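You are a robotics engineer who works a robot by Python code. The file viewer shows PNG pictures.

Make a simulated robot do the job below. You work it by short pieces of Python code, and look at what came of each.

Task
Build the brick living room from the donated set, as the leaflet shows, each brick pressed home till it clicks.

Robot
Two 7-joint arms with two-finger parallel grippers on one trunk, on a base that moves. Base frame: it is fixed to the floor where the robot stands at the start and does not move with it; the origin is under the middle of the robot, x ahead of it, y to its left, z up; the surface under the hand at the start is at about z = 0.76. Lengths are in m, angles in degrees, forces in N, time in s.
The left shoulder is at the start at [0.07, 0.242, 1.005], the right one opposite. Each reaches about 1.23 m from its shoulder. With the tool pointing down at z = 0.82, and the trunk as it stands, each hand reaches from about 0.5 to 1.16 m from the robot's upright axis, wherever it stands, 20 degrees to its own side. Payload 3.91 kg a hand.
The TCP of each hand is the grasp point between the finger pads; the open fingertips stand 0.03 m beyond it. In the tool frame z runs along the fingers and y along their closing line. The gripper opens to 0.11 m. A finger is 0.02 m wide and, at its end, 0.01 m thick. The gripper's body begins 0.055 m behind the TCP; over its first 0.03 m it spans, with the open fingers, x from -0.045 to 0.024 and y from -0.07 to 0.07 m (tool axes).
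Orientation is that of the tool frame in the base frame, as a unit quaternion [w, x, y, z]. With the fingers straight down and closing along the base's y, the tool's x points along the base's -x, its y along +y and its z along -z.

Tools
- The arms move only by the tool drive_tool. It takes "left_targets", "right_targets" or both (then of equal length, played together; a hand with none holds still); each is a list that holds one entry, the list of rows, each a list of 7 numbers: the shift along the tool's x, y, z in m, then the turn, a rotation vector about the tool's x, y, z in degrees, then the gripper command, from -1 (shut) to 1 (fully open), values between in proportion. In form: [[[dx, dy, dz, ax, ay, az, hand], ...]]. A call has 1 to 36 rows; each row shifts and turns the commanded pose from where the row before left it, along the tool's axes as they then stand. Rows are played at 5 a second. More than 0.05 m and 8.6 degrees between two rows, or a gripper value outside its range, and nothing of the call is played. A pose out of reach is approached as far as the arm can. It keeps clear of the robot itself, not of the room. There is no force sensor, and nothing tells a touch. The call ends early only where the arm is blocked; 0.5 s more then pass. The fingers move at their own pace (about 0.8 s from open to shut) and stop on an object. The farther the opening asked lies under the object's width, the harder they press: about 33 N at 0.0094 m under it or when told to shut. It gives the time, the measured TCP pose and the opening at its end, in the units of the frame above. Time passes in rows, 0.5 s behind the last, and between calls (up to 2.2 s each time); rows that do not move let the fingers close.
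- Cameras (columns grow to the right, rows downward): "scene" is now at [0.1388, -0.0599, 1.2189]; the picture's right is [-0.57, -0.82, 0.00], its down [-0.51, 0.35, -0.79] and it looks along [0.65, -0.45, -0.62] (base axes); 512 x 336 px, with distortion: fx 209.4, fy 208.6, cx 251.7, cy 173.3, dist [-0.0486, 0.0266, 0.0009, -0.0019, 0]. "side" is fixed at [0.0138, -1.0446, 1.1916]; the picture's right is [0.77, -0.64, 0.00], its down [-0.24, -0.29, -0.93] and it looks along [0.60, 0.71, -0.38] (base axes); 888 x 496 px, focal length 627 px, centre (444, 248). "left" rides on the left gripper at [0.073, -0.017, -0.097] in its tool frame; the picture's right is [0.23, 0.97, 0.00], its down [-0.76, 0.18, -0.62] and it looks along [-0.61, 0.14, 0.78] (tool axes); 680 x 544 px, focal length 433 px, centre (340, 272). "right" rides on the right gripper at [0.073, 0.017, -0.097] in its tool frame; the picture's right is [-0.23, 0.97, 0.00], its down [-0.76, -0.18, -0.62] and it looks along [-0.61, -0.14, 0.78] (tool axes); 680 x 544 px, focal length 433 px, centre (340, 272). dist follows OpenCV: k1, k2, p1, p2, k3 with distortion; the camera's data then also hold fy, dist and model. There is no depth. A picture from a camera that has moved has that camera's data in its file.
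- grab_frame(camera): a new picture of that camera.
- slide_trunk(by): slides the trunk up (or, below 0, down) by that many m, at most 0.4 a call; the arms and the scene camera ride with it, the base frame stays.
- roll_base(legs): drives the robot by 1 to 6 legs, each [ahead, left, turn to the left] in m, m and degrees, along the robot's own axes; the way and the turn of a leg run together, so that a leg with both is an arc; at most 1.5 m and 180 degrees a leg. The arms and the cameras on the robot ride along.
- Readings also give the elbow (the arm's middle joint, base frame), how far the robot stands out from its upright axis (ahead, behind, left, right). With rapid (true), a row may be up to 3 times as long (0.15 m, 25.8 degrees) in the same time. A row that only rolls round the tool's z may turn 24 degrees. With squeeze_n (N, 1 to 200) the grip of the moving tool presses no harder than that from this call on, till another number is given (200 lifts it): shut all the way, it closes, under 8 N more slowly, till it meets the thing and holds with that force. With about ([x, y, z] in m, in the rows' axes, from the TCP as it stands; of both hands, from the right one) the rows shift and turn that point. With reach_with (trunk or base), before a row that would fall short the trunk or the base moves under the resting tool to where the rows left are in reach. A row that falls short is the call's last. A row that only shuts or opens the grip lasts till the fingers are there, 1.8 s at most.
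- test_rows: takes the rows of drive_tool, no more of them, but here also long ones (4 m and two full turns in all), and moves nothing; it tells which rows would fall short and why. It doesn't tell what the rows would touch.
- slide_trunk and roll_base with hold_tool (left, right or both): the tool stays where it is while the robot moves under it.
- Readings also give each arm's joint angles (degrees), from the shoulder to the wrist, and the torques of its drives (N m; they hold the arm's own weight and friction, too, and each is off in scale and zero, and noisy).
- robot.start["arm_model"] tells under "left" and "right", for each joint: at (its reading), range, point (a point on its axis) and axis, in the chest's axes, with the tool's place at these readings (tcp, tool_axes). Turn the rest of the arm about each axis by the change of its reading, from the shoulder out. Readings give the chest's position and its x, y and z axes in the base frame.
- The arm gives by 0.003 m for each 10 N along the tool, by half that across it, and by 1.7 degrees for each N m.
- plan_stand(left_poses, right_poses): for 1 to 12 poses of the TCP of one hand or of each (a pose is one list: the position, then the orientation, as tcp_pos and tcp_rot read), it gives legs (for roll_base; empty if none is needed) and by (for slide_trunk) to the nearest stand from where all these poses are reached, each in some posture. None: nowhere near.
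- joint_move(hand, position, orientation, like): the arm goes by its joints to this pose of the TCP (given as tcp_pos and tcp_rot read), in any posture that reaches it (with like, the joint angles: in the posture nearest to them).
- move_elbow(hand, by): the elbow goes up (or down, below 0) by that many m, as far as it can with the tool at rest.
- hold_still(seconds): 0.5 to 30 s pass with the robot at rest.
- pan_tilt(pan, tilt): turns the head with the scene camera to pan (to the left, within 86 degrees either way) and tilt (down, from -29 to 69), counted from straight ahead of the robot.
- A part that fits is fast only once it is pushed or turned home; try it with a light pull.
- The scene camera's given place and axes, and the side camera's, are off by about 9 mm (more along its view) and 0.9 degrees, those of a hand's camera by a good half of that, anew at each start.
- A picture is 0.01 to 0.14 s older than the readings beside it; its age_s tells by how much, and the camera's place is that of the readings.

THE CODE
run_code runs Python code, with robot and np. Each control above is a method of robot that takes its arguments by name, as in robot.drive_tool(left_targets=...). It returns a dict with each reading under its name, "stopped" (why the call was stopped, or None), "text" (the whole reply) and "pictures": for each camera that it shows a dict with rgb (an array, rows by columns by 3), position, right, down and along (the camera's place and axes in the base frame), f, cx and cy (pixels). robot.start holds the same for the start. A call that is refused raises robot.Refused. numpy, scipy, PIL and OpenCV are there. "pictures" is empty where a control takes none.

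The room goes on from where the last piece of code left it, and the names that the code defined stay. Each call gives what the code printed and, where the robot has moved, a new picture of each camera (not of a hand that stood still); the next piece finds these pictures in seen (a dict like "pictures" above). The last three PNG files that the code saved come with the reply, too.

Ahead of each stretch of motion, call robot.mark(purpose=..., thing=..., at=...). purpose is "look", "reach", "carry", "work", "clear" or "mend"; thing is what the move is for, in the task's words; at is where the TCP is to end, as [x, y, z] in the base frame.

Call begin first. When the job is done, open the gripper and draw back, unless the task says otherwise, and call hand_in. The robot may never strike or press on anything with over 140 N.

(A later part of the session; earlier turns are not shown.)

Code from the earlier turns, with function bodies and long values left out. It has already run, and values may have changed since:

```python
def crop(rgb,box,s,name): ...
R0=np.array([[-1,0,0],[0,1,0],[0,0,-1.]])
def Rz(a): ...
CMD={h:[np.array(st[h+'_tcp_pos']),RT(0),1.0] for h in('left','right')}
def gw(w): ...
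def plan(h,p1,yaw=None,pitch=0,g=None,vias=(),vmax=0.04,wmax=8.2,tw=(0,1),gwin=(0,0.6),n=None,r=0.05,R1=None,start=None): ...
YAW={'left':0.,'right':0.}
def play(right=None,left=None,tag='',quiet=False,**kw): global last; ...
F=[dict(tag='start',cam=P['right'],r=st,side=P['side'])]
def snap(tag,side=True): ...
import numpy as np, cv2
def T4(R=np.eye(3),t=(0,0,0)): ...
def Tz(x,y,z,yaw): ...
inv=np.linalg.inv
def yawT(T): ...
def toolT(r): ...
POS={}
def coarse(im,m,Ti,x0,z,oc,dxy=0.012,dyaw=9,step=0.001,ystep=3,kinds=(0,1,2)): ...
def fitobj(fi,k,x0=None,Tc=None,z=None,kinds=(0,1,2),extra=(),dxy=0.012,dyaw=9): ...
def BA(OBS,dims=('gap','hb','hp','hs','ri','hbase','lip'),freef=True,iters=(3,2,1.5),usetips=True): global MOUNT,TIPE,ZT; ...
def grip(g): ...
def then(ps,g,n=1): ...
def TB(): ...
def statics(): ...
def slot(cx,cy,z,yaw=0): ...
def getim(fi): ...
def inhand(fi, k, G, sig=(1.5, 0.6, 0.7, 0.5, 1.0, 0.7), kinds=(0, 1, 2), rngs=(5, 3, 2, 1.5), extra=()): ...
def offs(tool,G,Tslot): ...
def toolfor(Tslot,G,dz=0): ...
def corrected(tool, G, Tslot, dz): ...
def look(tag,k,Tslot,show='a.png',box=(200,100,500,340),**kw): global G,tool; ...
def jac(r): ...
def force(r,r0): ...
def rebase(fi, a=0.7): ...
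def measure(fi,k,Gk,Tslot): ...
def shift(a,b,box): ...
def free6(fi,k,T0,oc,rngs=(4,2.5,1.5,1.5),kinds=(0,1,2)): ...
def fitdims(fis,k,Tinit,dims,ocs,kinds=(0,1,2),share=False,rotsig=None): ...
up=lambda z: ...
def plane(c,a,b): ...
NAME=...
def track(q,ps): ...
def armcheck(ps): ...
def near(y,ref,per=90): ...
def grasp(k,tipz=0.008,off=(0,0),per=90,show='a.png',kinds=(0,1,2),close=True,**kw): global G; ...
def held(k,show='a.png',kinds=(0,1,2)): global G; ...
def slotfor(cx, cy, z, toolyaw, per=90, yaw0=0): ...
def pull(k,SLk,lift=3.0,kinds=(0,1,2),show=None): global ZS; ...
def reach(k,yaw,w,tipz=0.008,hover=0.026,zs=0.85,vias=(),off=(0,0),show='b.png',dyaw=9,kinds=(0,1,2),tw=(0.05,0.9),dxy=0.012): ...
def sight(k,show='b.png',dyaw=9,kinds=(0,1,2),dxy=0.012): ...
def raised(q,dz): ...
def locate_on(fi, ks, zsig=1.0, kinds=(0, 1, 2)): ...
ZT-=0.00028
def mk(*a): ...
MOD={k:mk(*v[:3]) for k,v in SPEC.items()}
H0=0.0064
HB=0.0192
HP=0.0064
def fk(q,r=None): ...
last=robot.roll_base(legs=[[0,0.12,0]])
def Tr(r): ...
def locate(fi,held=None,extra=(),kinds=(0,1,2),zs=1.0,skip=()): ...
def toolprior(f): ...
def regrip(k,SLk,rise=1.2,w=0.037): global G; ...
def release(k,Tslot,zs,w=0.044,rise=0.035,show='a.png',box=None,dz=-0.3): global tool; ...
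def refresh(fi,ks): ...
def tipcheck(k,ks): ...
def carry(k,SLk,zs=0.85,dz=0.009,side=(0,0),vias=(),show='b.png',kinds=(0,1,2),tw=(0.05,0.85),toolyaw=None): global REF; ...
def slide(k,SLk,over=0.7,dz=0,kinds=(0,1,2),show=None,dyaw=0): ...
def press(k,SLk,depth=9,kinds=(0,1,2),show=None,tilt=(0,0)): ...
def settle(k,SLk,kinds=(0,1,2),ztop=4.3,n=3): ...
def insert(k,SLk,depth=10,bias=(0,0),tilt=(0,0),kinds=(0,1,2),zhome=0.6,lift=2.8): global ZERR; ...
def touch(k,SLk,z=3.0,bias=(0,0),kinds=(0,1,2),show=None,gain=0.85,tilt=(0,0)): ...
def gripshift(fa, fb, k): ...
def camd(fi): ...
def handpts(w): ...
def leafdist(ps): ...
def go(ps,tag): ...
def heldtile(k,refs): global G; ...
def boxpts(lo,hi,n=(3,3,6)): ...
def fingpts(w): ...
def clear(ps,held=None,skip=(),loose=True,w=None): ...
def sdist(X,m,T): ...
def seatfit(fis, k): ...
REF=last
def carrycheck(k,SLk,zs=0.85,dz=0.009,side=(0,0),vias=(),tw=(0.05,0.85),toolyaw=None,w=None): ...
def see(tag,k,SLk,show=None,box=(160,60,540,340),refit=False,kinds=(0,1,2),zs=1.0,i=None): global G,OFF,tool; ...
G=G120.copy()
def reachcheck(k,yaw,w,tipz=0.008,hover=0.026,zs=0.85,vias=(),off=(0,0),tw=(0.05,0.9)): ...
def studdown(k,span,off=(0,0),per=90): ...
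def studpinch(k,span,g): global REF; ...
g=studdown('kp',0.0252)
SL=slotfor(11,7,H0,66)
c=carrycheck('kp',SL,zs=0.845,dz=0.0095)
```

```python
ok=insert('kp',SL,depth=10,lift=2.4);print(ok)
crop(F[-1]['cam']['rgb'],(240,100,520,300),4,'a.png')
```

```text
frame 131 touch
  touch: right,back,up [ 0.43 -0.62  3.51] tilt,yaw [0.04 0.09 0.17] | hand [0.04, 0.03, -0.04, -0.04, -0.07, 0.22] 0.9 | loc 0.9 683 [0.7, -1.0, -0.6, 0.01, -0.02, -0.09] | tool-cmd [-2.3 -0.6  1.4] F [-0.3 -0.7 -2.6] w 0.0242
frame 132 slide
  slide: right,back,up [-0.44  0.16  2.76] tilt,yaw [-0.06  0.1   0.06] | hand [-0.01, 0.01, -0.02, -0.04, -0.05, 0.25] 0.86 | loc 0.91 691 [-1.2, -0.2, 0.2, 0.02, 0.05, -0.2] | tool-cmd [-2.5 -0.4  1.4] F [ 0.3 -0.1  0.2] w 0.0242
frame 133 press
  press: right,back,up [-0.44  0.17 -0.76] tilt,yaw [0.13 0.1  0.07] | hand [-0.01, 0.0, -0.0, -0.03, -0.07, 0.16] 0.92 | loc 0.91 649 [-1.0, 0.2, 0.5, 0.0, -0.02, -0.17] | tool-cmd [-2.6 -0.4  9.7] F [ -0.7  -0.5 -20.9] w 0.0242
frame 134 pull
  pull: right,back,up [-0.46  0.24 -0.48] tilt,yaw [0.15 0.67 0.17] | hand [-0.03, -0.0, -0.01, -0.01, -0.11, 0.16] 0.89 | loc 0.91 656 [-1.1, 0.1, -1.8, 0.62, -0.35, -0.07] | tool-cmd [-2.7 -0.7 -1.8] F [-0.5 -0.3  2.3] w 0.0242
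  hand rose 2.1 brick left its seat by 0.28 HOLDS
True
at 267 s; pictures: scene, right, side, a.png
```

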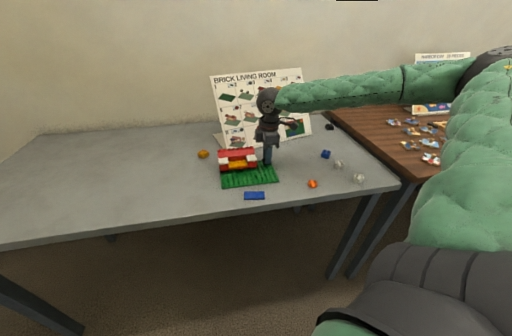

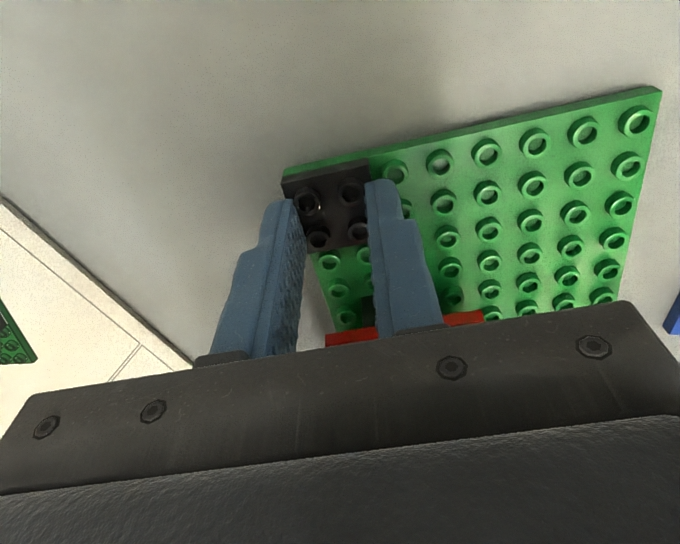

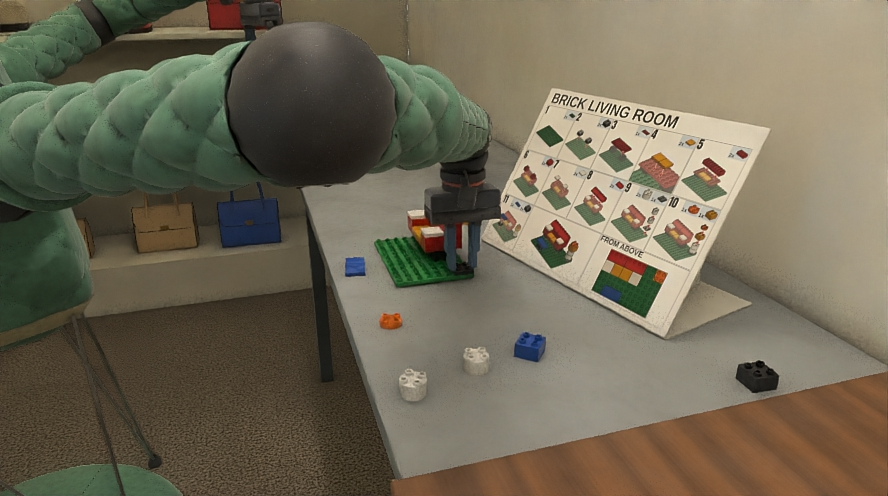

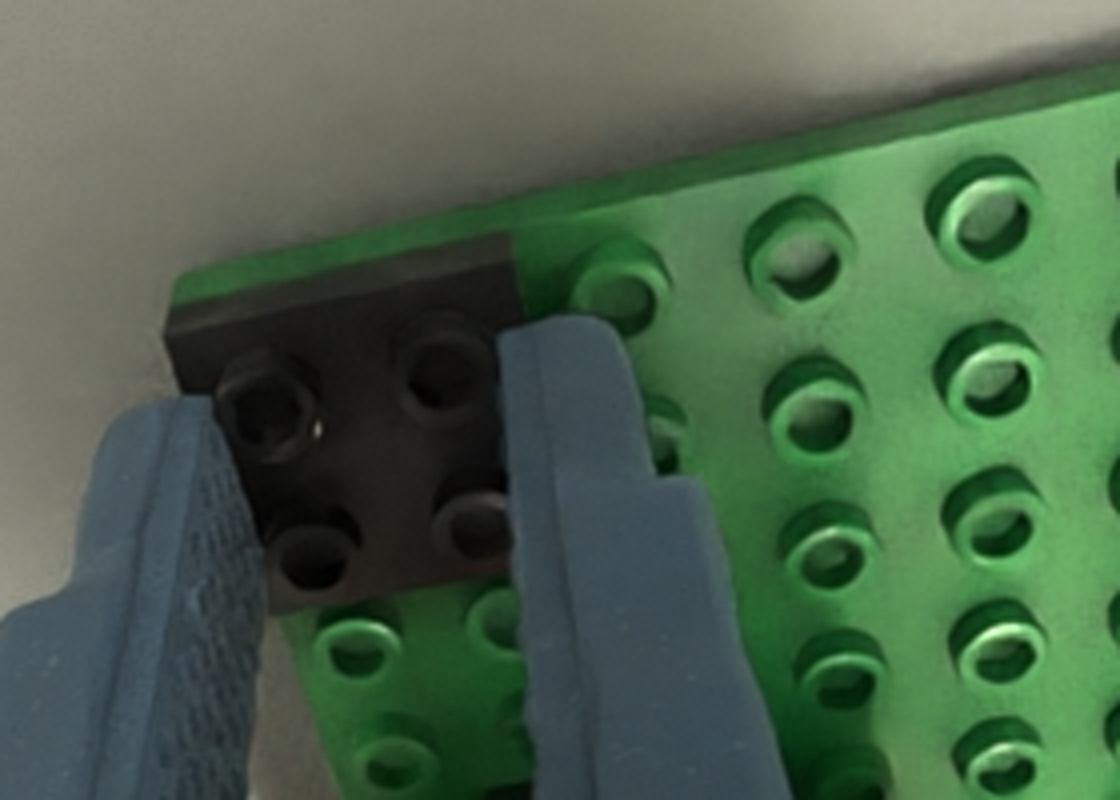

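```python
release('kp',SL,ZS,w=0.036,rise=0.025,dz=0.2,box=(200,20,660,360))
c=reachcheck('oA',57,0.046,tipz=0.008,hover=0.028,zs=0.845)
assert min(c)[0]>5
reach('oA',57,0.046,tipz=0.008,hover=0.028,zs=0.845,dyaw=15)
locate_on(len(F)-1,['oA']);print(POS['oA'])
```

```text
frame 135 released kp
  loc {'med': 0.22, 'inl': 0.85, 'n': 1035, 'dpri': [-0.3, 0.9, -0.7, 0.05, 0.02, -0.01]}
  base [   0.6153   -0.2622 -113.8719]
  placed kp off its seat [ 0.02  0.2  -0.11 -0.23] {'med': 0.25, 'inl': 0.85, 'n': 168}
9 [(24.5, 'kp'), (32.6, 'kp'), (42.8, 'kp'), (72.2, 'kp'), (70.6, 'blue'), (46.4, 'blue'), (33.1, 'oA'), (24.0, 'oA'), (16.2, 'oA')] every row is in reach 0.148 [0.088 0.103 0.121 0.14  0.158 0.178 0.198 0.208 0.207]
[124] hover oA right t=271.5 pos [0.4584, -0.5691, 0.8259] err mm [-3.9 -2.2  0.7] rot err [0.15 0.21 0.13] w 0.0456 stopped None
   elbow [-0.0175, -0.6452, 0.872] pred [-0.01 -0.63  0.85] q [-40.6, 70.0, 54.5, 120.0, 82.5, -107.6, -43.5] leaflet 0.088
frame 136 hover oA
   oA [  0.4617  -0.5673 -33.0331] moved [-0.6 -0.4  0.1] {'med': 0.23, 'inl': 0.85, 'n': 121}
  height check [-0.53 -0.21  0.3 ] {'med': 0.21, 'inl': 0.87, 'n': 121} fingertips above table 36.68
[  0.4615  -0.5675 -33.0728]
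at 272 s; pictures: scene, right, side, a.png, b.png
```

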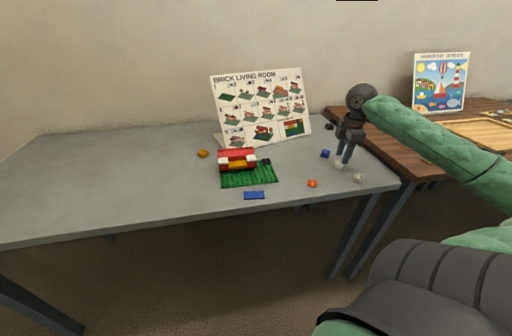

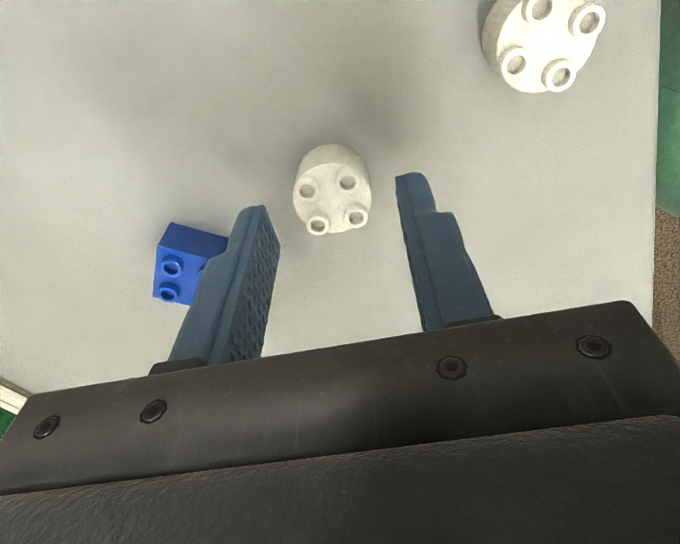

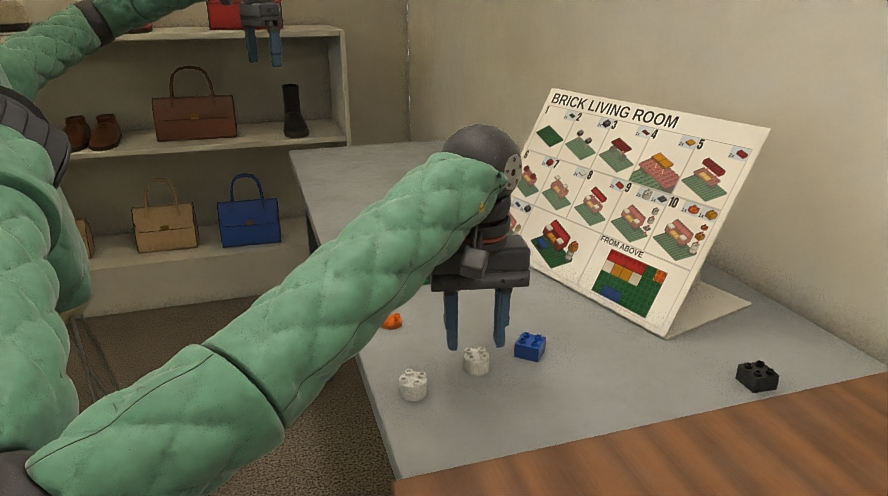

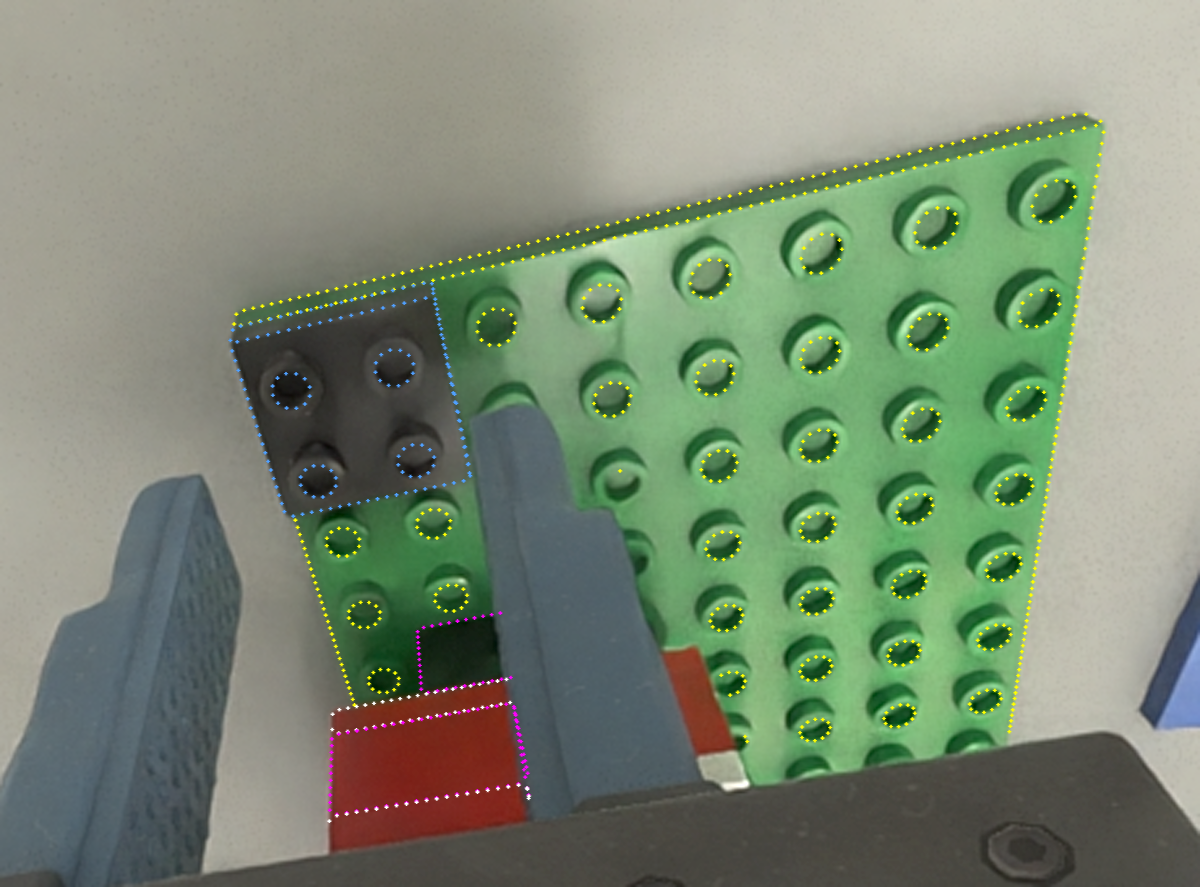

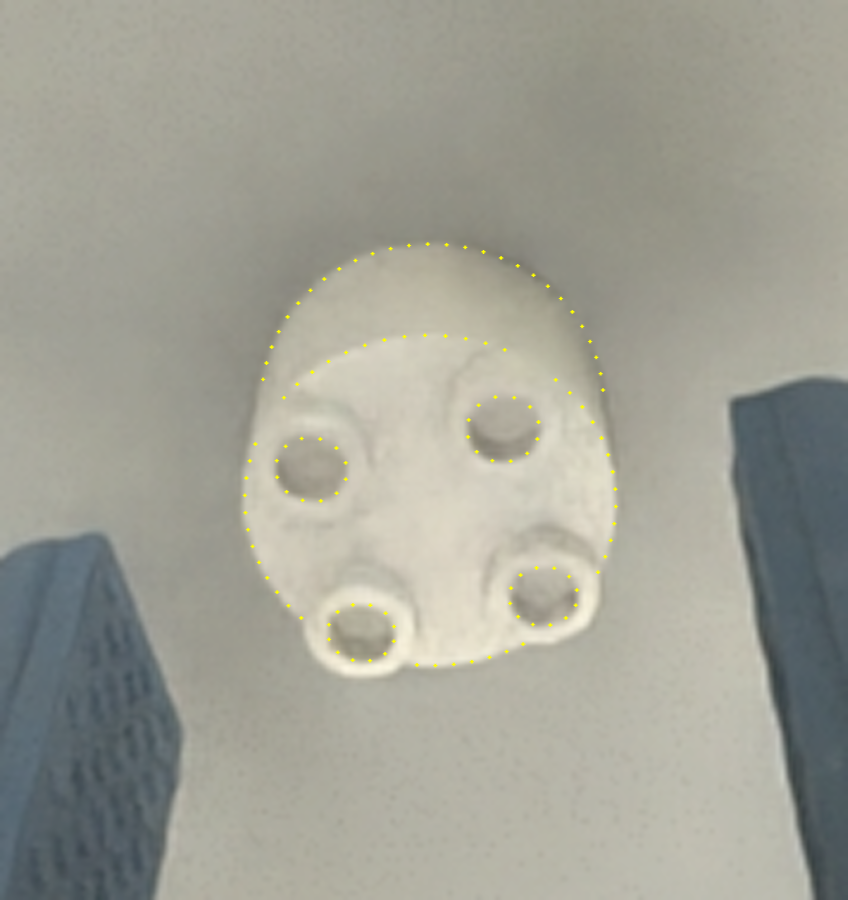

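```python
def grasp(k,tipz=0.008,off=(0,0),per=90,show='a.png',kinds=(0,1,2),close=True,gain=0.9,**kw):
    global G
    x=POS[k];f=F[-1];e=(f.get('tool',toolprior(f)))[:3,3]-CMD['right'][0];e*=[gain,gain,0.6]
    xy=x[:2]+Rz(x[2])[:2,:2]@np.array(off);p=np.array([*xy,ZT+0.03+tipz])-e;y=near(x[2],YAW['right'],per)
    robot.mark(purpose='reach',thing=NAME[k],at=p.tolist())
    ps=plan('right',p,y,vias=[p+[0,0,0.016]],vmax=0.012,tw=(0,0.6),r=0.01)
    play(then(ps,-1) if close else ps,tag='grasp '+k,**kw)
    if close:return held(k,show,kinds)
inf=grasp('oA',0.007)
SL=slotfor(11,7,H0+HP,66)
c=carrycheck('oA',SL,zs=0.85,dz=0.0095)
assert min(c)[0]>4 and inf['inl']>0.6 and abs(last['right_gripper_width']-0.0305)<0.003
carry('oA',SL,zs=0.85,dz=0.0095)
```

```text
[125] grasp oA right t=273.8 pos [0.4619, -0.5657, 0.7969] err mm [-3.1 -0.2  1.2] rot err [ 0.1   0.05 -0.36] w 0.0302 stopped None
frame 137 grasp oA
  on table [  0.463   -0.567  -32.8796] [ 0.56 -0.03 37.28] {'med': 0.31, 'inl': 0.85, 'n': 114}
  inhand [ 0.5  -0.02 37.22] rot -89.6 {'med': 0.23, 'inl': 0.88, 'n': 114, 'd': [-0.06, 0.01, -0.06, 0.0, -0.34, 0.01]}
15 [ 0.627  -0.3543  0.8188] 65.7 [(22.0, 'blue'), (25.7, 'blue'), (33.8, 'blue'), (45.2, 'blue'), (57.1, 'blue'), (76.2, 'blue'), (67.3, 'kp'), (41.1, 'kp'), (33.4, 'kp'), (19.2, 'kp'), (12.1, 'kp'), (9.6, 'kp'), (7.6, 'kp'), (6.1, 'kp'), (5.1, 'kp')]
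[126] carry oA right t=277.1 pos [0.626, -0.3544, 0.8195] err mm [-1.  -0.1  0.7] rot err [ 0.01  0.41 -0.22] w 0.0302 stopped None
   elbow [0.2181, -0.6373, 1.1073] pred [ 0.22 -0.63  1.11] q [-48.2, 106.2, 43.0, 118.7, 96.4, -79.3, -25.9] leaflet 0.083
frame 138 over slot
  over slot: right,back,up [ 1.86 -1.75 10.48] tilt,yaw [-0.15  0.27 -0.25] | hand [0.1, 0.03, -0.08, 0.03, -0.06, -0.12] 0.88 | loc 0.89 787 [-1.0, -0.9, 0.0, 0.04, 0.03, -0.07] | tool-cmd [-2.2 -1.   1. ] F [0. 0. 0.] w 0.0302
at 277 s; pictures: scene, right, side, a.png, b.png
```

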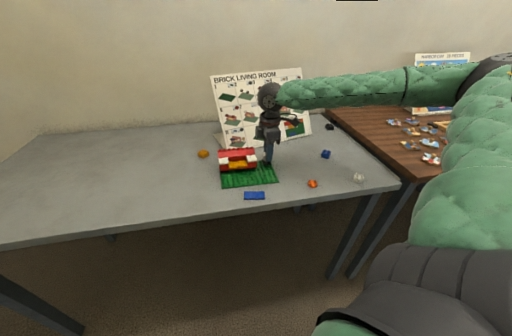

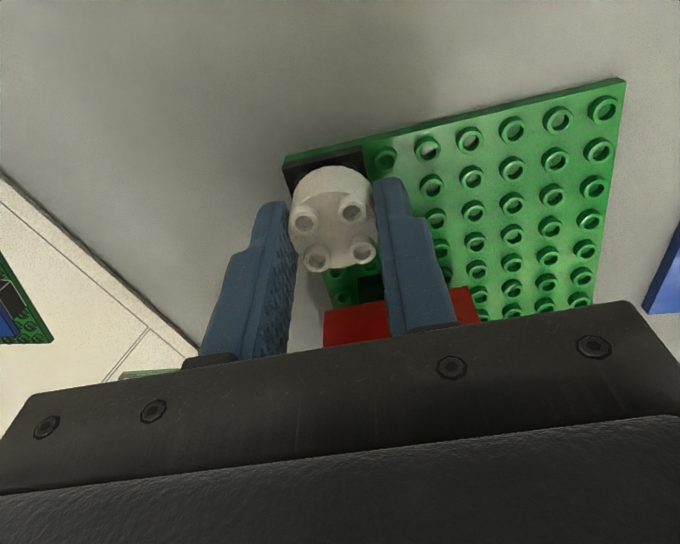

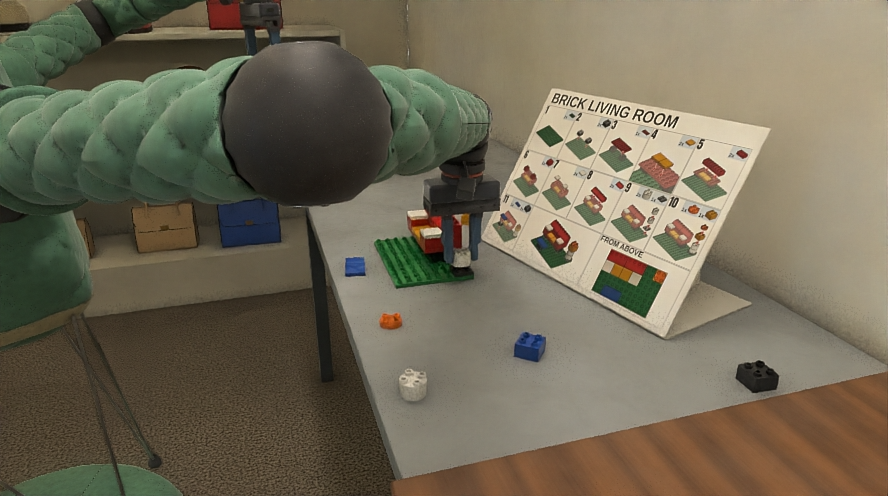

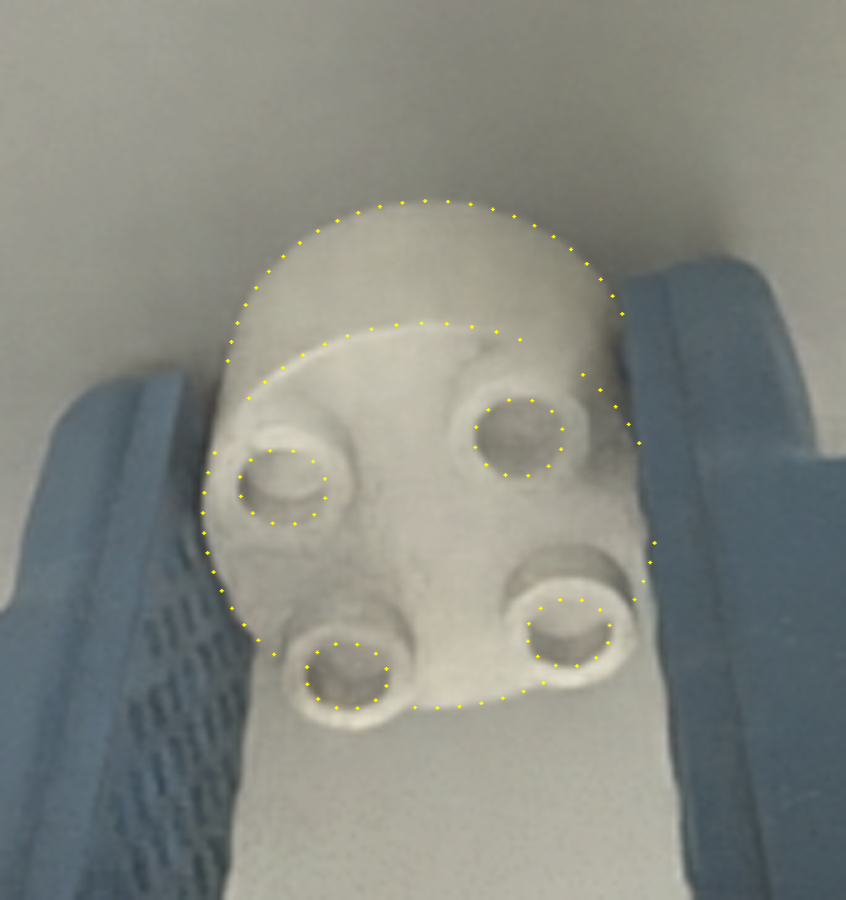

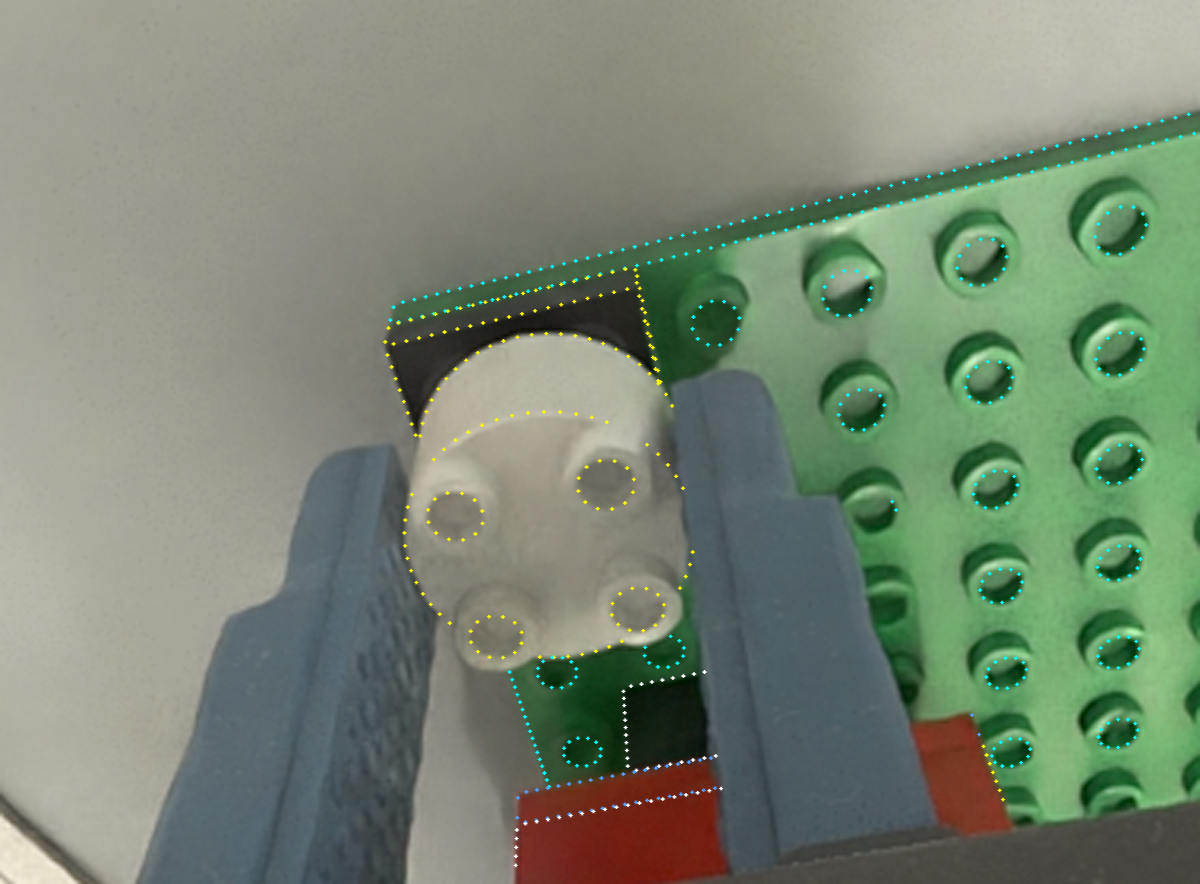

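```python
ok=insert('oA',SL,depth=10,lift=2.4,bias=(-0.5,0.45));print(ok)
crop(F[-1]['cam']['rgb'],(240,110,520,310),4,'a.png')
```

```text
frame 139 touch
  touch: right,back,up [-0.07 -0.02  3.49] tilt,yaw [-0.21  0.34  0.06] | hand [0.09, 0.03, -0.09, 0.04, -0.03, -0.11] 0.83 | loc 0.89 776 [-1.3, -0.3, 0.7, 0.06, 0.04, -0.19] | tool-cmd [-2.3 -0.9  1.5] F [-0.8  0.4 -0. ] w 0.0302
frame 140 press
  press: right,back,up [-0.13  0.05 -0.17] tilt,yaw [-0.14  0.32  0.12] | hand [0.01, 0.03, -0.08, 0.01, -0.16, -0.12] 0.83 | loc 0.89 763 [-0.2, -0.5, 0.1, 0.03, 0.03, -0.15] | tool-cmd [-2.2 -0.8 10.3] F [  3.    1.8 -19.4] w 0.0302
frame 141 pull
  pull: right,back,up [-0.1   0.06 -0.05] tilt,yaw [-0.23  0.97  0.12] | hand [-0.01, 0.02, -0.06, 0.02, -0.17, -0.07] 0.84 | loc 0.88 768 [-0.6, -0.2, -2.7, 0.81, -0.19, -0.11] | tool-cmd [-2.3 -1.3 -2. ] F [-0.3  0.7  2.1] w 0.0302
  hand rose 2.8 brick left its seat by 0.12 HOLDS
True
at 281 s; pictures: scene, right, side, a.png
```

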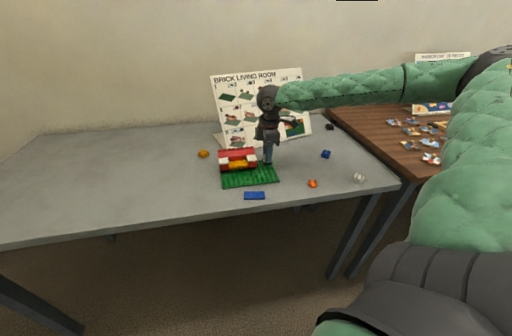

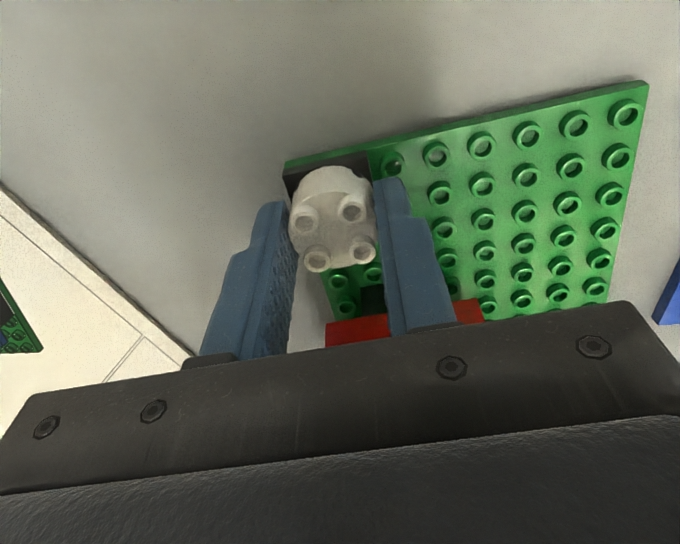

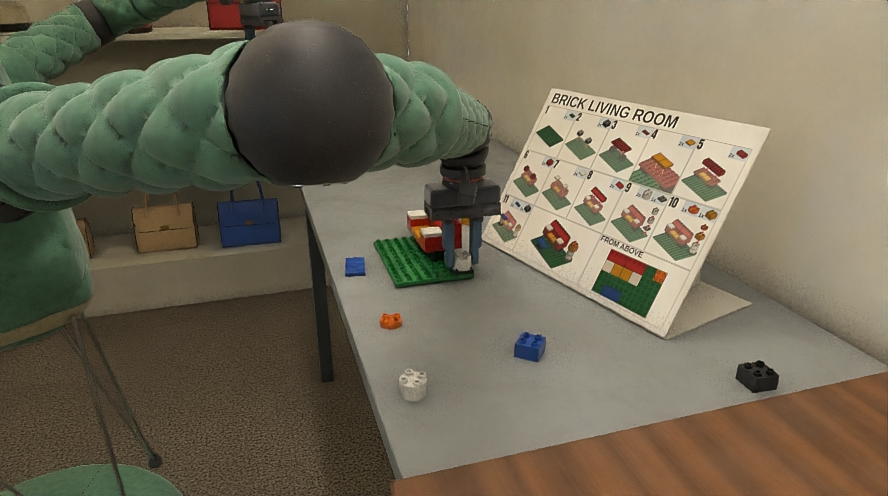

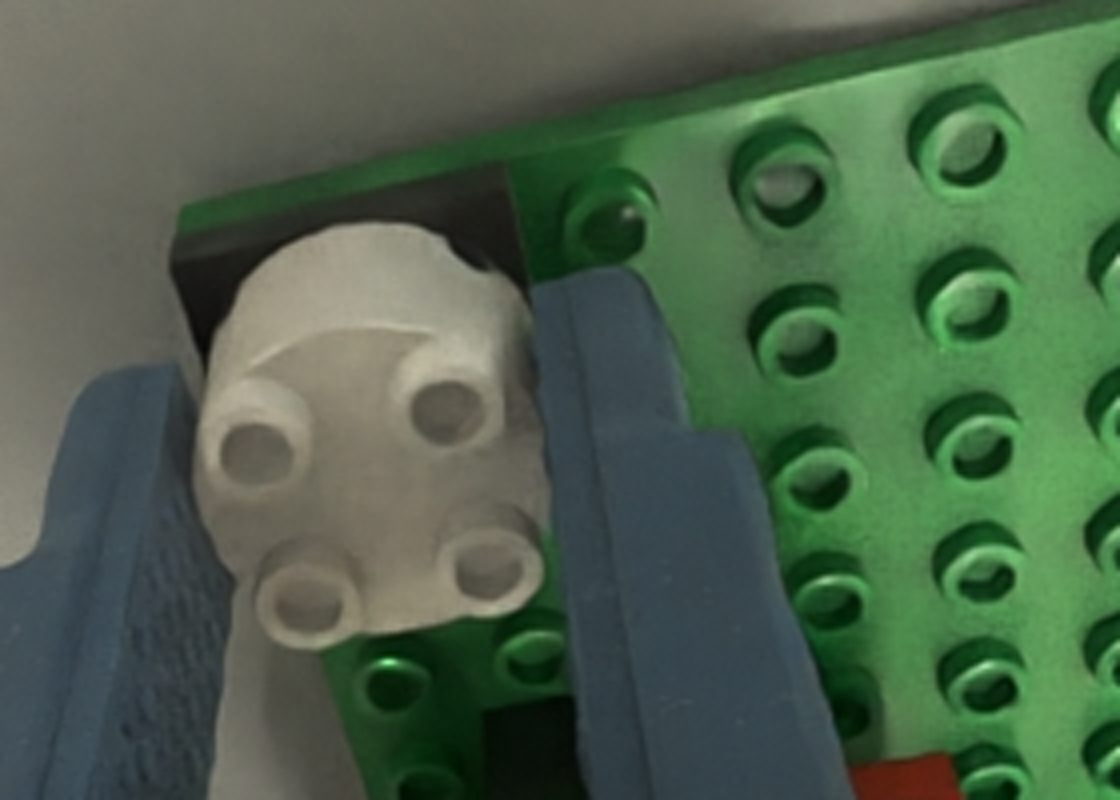

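```python
release('oA',SL,ZS,w=0.042,rise=0.03,box=(200,20,660,360))
c=reachcheck('oB',30.6,0.046,tipz=0.007,hover=0.028,zs=0.85)
assert min(c)[0]>5
reach('oB',30.6,0.046,tipz=0.007,hover=0.028,zs=0.85,dyaw=15)
locate_on(len(F)-1,['oB']);print(POS['oB'])
```

```text
frame 142 released oA
  loc {'med': 0.23, 'inl': 0.86, 'n': 1175, 'dpri': [-0.6, 1.0, -0.5, 0.04, 0.08, -0.26]}
  base [   0.6157   -0.2627 -113.6953]
  placed oA off its seat [-0.03 -0.12  0.3   0.2 ] {'med': 0.22, 'inl': 0.9, 'n': 120}
11 [(17.0, 'oA'), (20.4, 'oA'), (26.8, 'oA'), (54.5, 'oA'), (57.7, 'or'), (54.2, 'or'), (55.6, 'or'), (48.7, 'oB'), (35.3, 'oB'), (21.7, 'oB'), (15.5, 'oB')] every row is in reach 0.166 [0.091 0.107 0.129 0.155 0.183 0.21  0.239 0.268 0.294 0.299 0.296]
[131] hover oB right t=286.7 pos [0.3738, -0.5559, 0.826] err mm [0.3 0.3 1.8] rot err [-0.06  0.22  0.14] w 0.0454 stopped None
   elbow [-0.0944, -0.6126, 0.8347] pred [-0.09 -0.61  0.84] q [-47.4, 60.8, 64.7, 128.1, 82.1, -112.0, -19.1] leaflet 0.091
frame 143 hover oB
   oB [ 0.3749 -0.5564 30.397 ] moved [ 1.3 -0.2 -0.2] {'med': 0.21, 'inl': 0.98, 'n': 121}
  height check [-0.09 -0.13  0.31] {'med': 0.2, 'inl': 0.98, 'n': 121} fingertips above table 36.04
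[ 0.3748 -0.5564 30.3977]
at 287 s; pictures: scene, right, side, a.png, b.png
```

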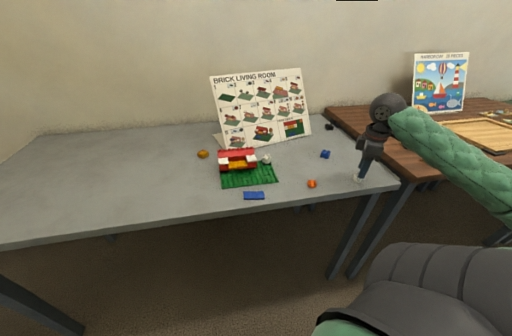

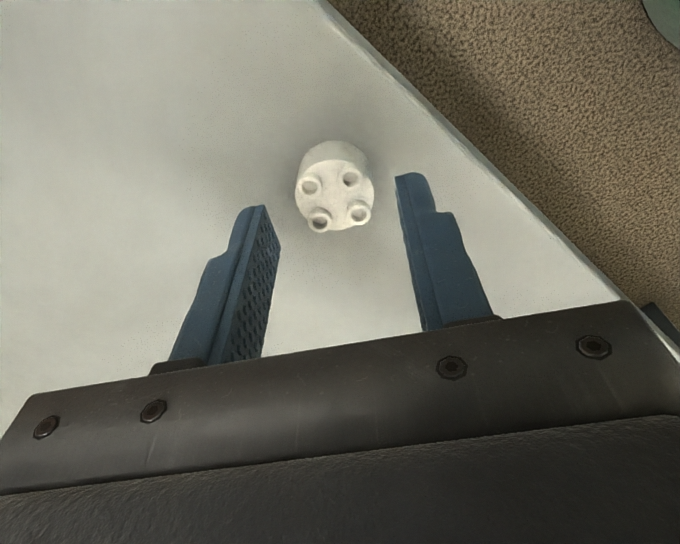

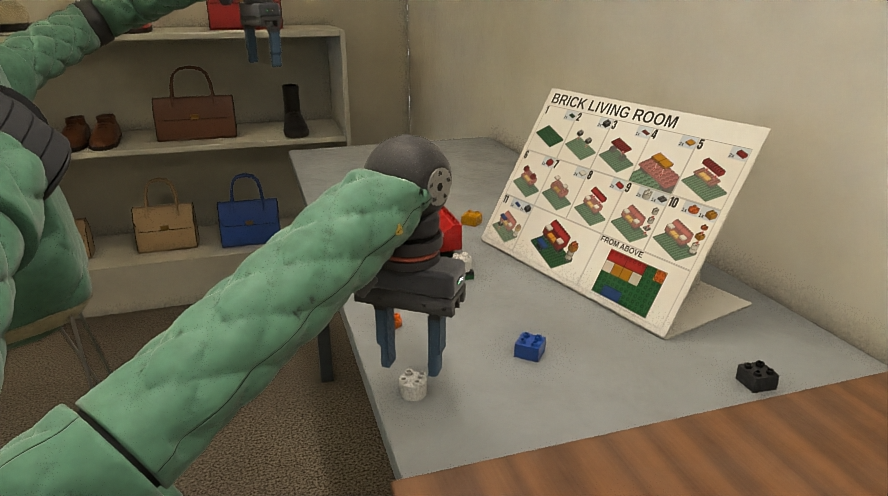

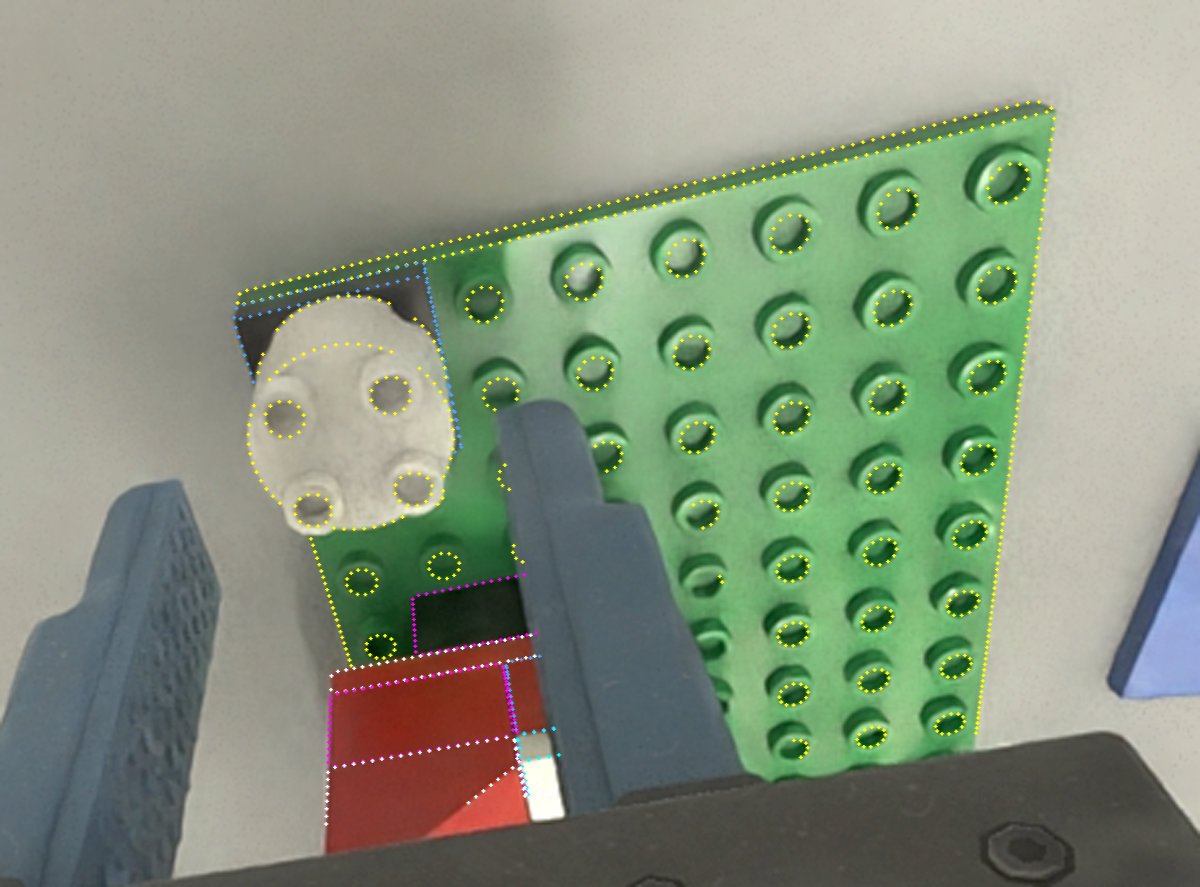

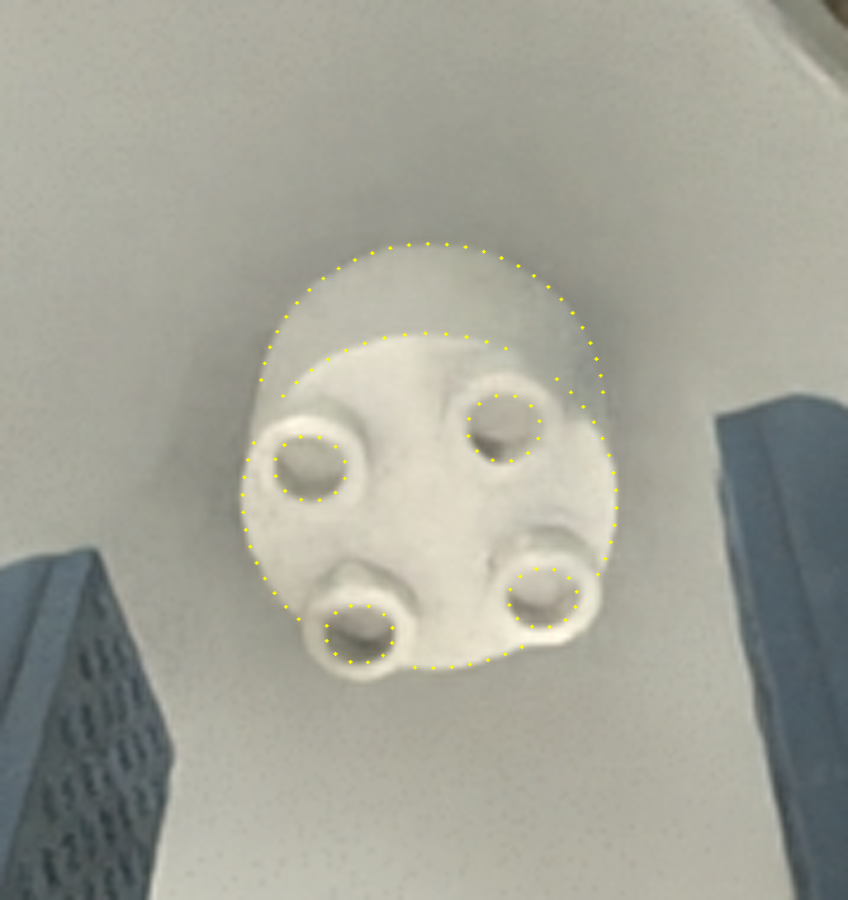

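```python
inf=grasp('oB',0.007,gain=0.6)
SL=slotfor(11,7,H0+HP+HB,66)
c=carrycheck('oB',SL,zs=0.865,dz=0.0095,side=(-1,1))
assert min(c)[0]>4 and inf['inl']>0.6 and abs(last['right_gripper_width']-0.0305)<0.003
carry('oB',SL,zs=0.865,dz=0.0095,side=(-1,1))
```

```text
[132] grasp oB right t=288.6 pos [0.3749, -0.557, 0.7966] err mm [ 0.  -0.9  1.1] rot err [ 0.24  0.42 -0.13] w 0.0299 stopped None
frame 144 grasp oB
  on table [ 0.3735 -0.5574 30.37  ] [ 1.29 -0.04 37.29] {'med': 0.39, 'inl': 0.81, 'n': 113}
  inhand [ 1.09 -0.07 37.46] rot 0.1 {'med': 0.32, 'inl': 0.83, 'n': 113, 'd': [-0.2, -0.03, 0.17, -0.03, -0.3, -0.03]}
17 [ 0.6292 -0.3537  0.8382] 66.2 [(101.7, 'blue'), (108.1, 'blue'), (119.0, 'blue'), (108.2, 'blue'), (84.3, 'or'), (69.8, 'or'), (68.6, 'or'), (73.5, 'or'), (57.8, 'oA'), (33.8, 'oA'), (29.4, 'oA'), (18.2, 'oA'), (12.1, 'oA'), (9.6, 'oA'), (7.6, 'oA'), (6.1, 'oA'), (5.1, 'oA')]
[133] carry oB right t=292.2 pos [0.6284, -0.3538, 0.8403] err mm [-0.8 -0.1  2.1] rot err [ 0.06 -0.1  -0.13] w 0.03 stopped None
   elbow [0.2127, -0.6395, 1.1124] pred [ 0.22 -0.63  1.09] q [-46.7, 106.3, 43.6, 118.5, 97.6, -80.6, -26.8] leaflet 0.09
frame 145 over slot
  over slot: right,back,up [ 0.09  0.17 11.27] tilt,yaw [ 0.18  0.66 -0.2 ] | hand [-0.15, -0.02, 0.09, -0.08, -0.03, -0.03] 0.75 | loc 0.85 987 [-0.6, -0.2, 0.3, 0.12, 0.05, -0.14] | tool-cmd [-1.2 -0.8  1.8] F [0. 0. 0.] w 0.03
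at 292 s; pictures: scene, right, side, a.png, b.png
```

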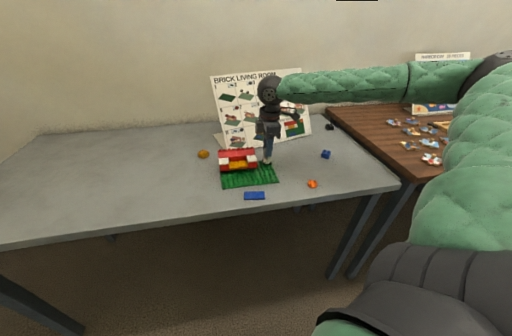

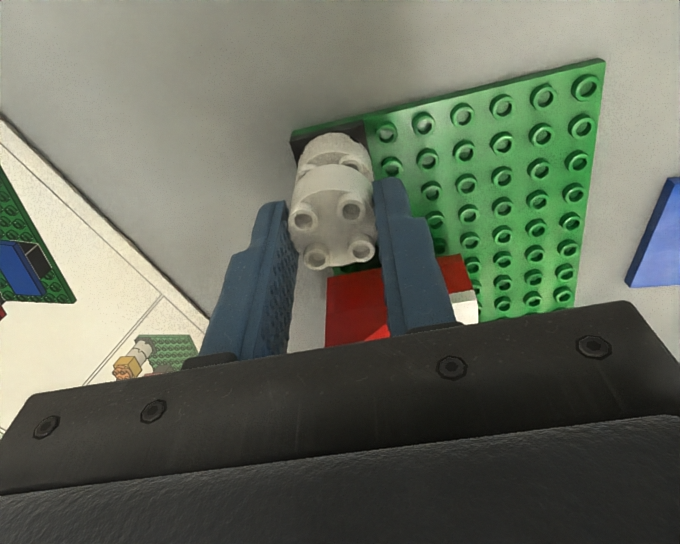

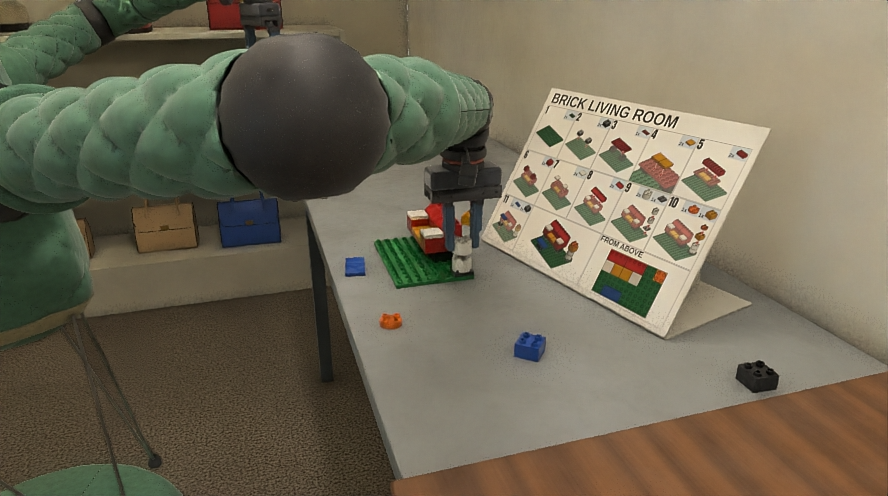

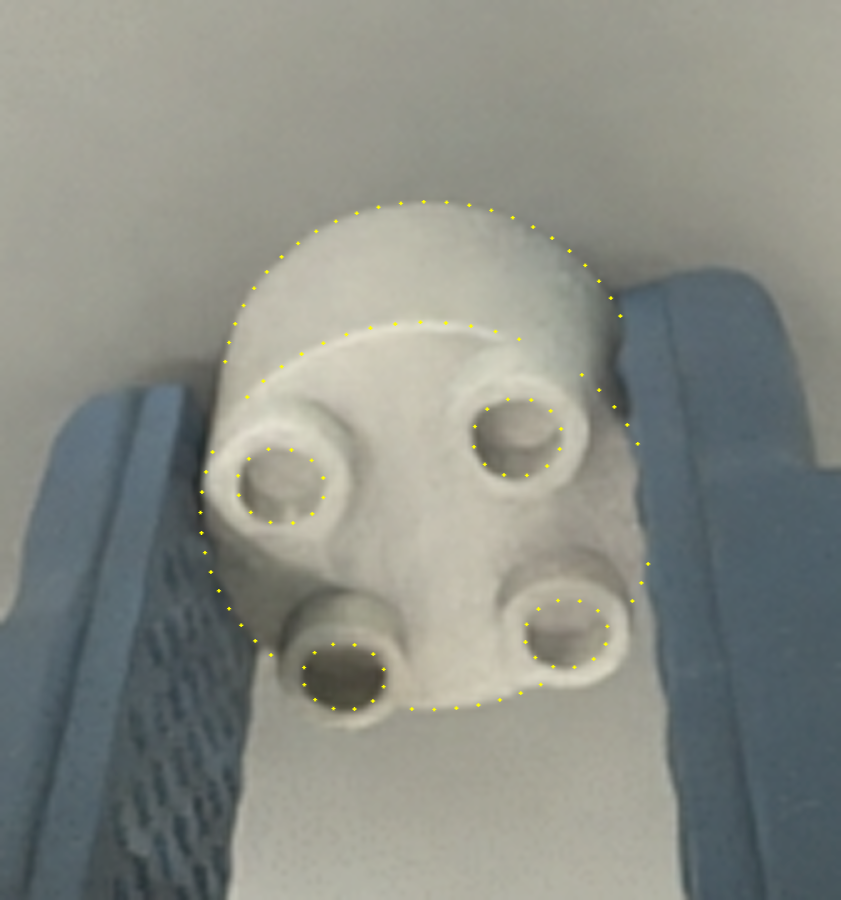

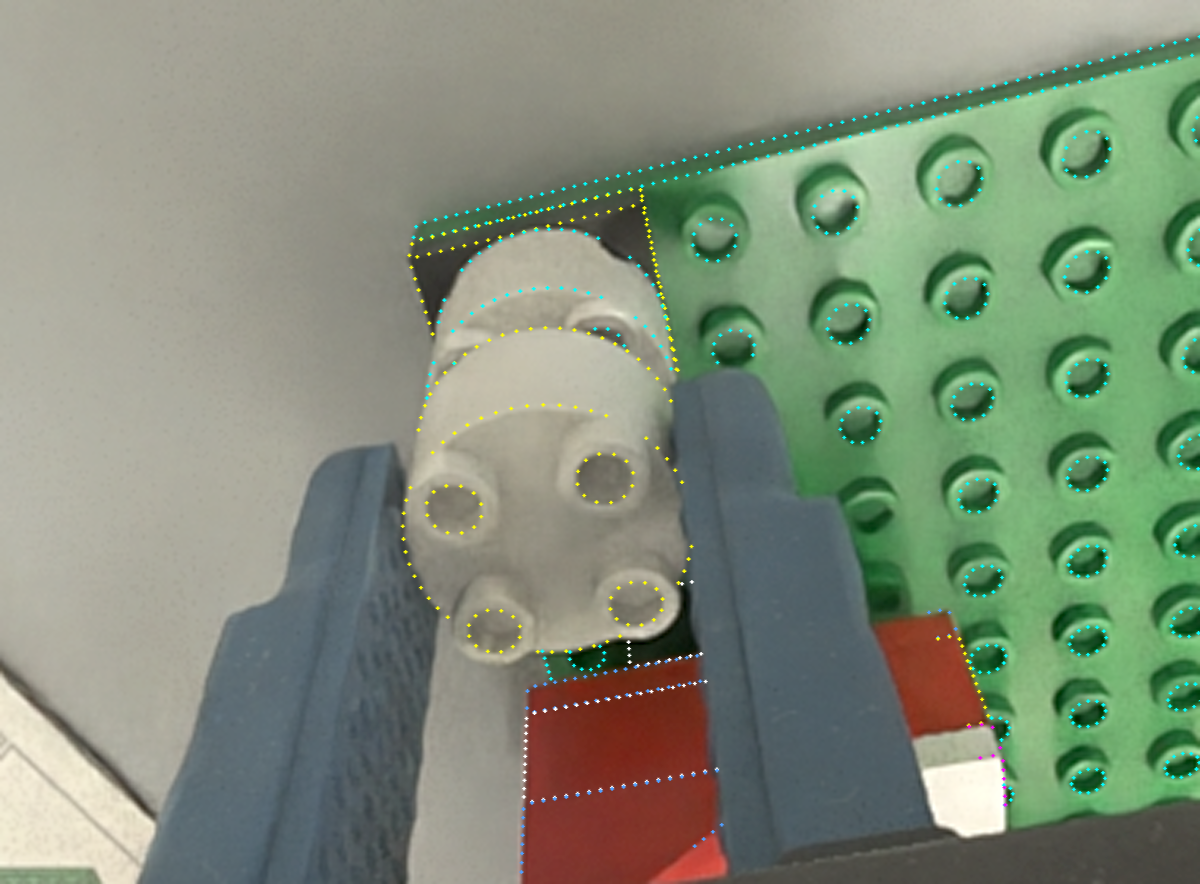

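```python
ok=insert('oB',SL,depth=10.5,lift=2.2,bias=(-0.1,0.0),tilt=(0,-0.3));print(ok)
crop(F[-1]['cam']['rgb'],(240,110,520,310),4,'a.png')
```

```text
frame 146 touch
  touch: right,back,up [ 0.19 -0.1   3.79] tilt,yaw [ 0.05  0.25 -0.2 ] | hand [-0.08, -0.09, -0.01, -0.03, -0.1, -0.03] 0.75 | loc 0.85 915 [0.1, -0.5, -0.4, 0.11, 0.01, -0.18] | tool-cmd [-1.2 -0.9  2.6] F [-0.7  0.6  0.1] w 0.03
frame 147 press
  press: right,back,up [0.14 0.07 0.23] tilt,yaw [ 0.26  0.21 -0.16] | hand [-0.1, 0.07, 0.03, -0.02, -0.03, -0.11] 0.66 | loc 0.86 907 [-0.8, -0.3, -0.5, 0.03, -0.03, -0.14] | tool-cmd [-1.1 -0.9 11.2] F [  2.3   1.1 -24. ] w 0.0304
frame 148 pull
  pull: right,back,up [0.3  0.18 0.39] tilt,yaw [-0.03  0.85 -0.11] | hand [-0.04, 0.07, 0.02, -0.04, -0.05, -0.0] 0.73 | loc 0.86 897 [-0.4, -0.9, -2.9, 0.71, -0.19, -0.06] | tool-cmd [-1.1 -1.5 -1.7] F [0.2 0.  0.4] w 0.0304
  hand rose 3.1 brick left its seat by 0.16 HOLDS
True
at 296 s; pictures: scene, right, side, a.png
```

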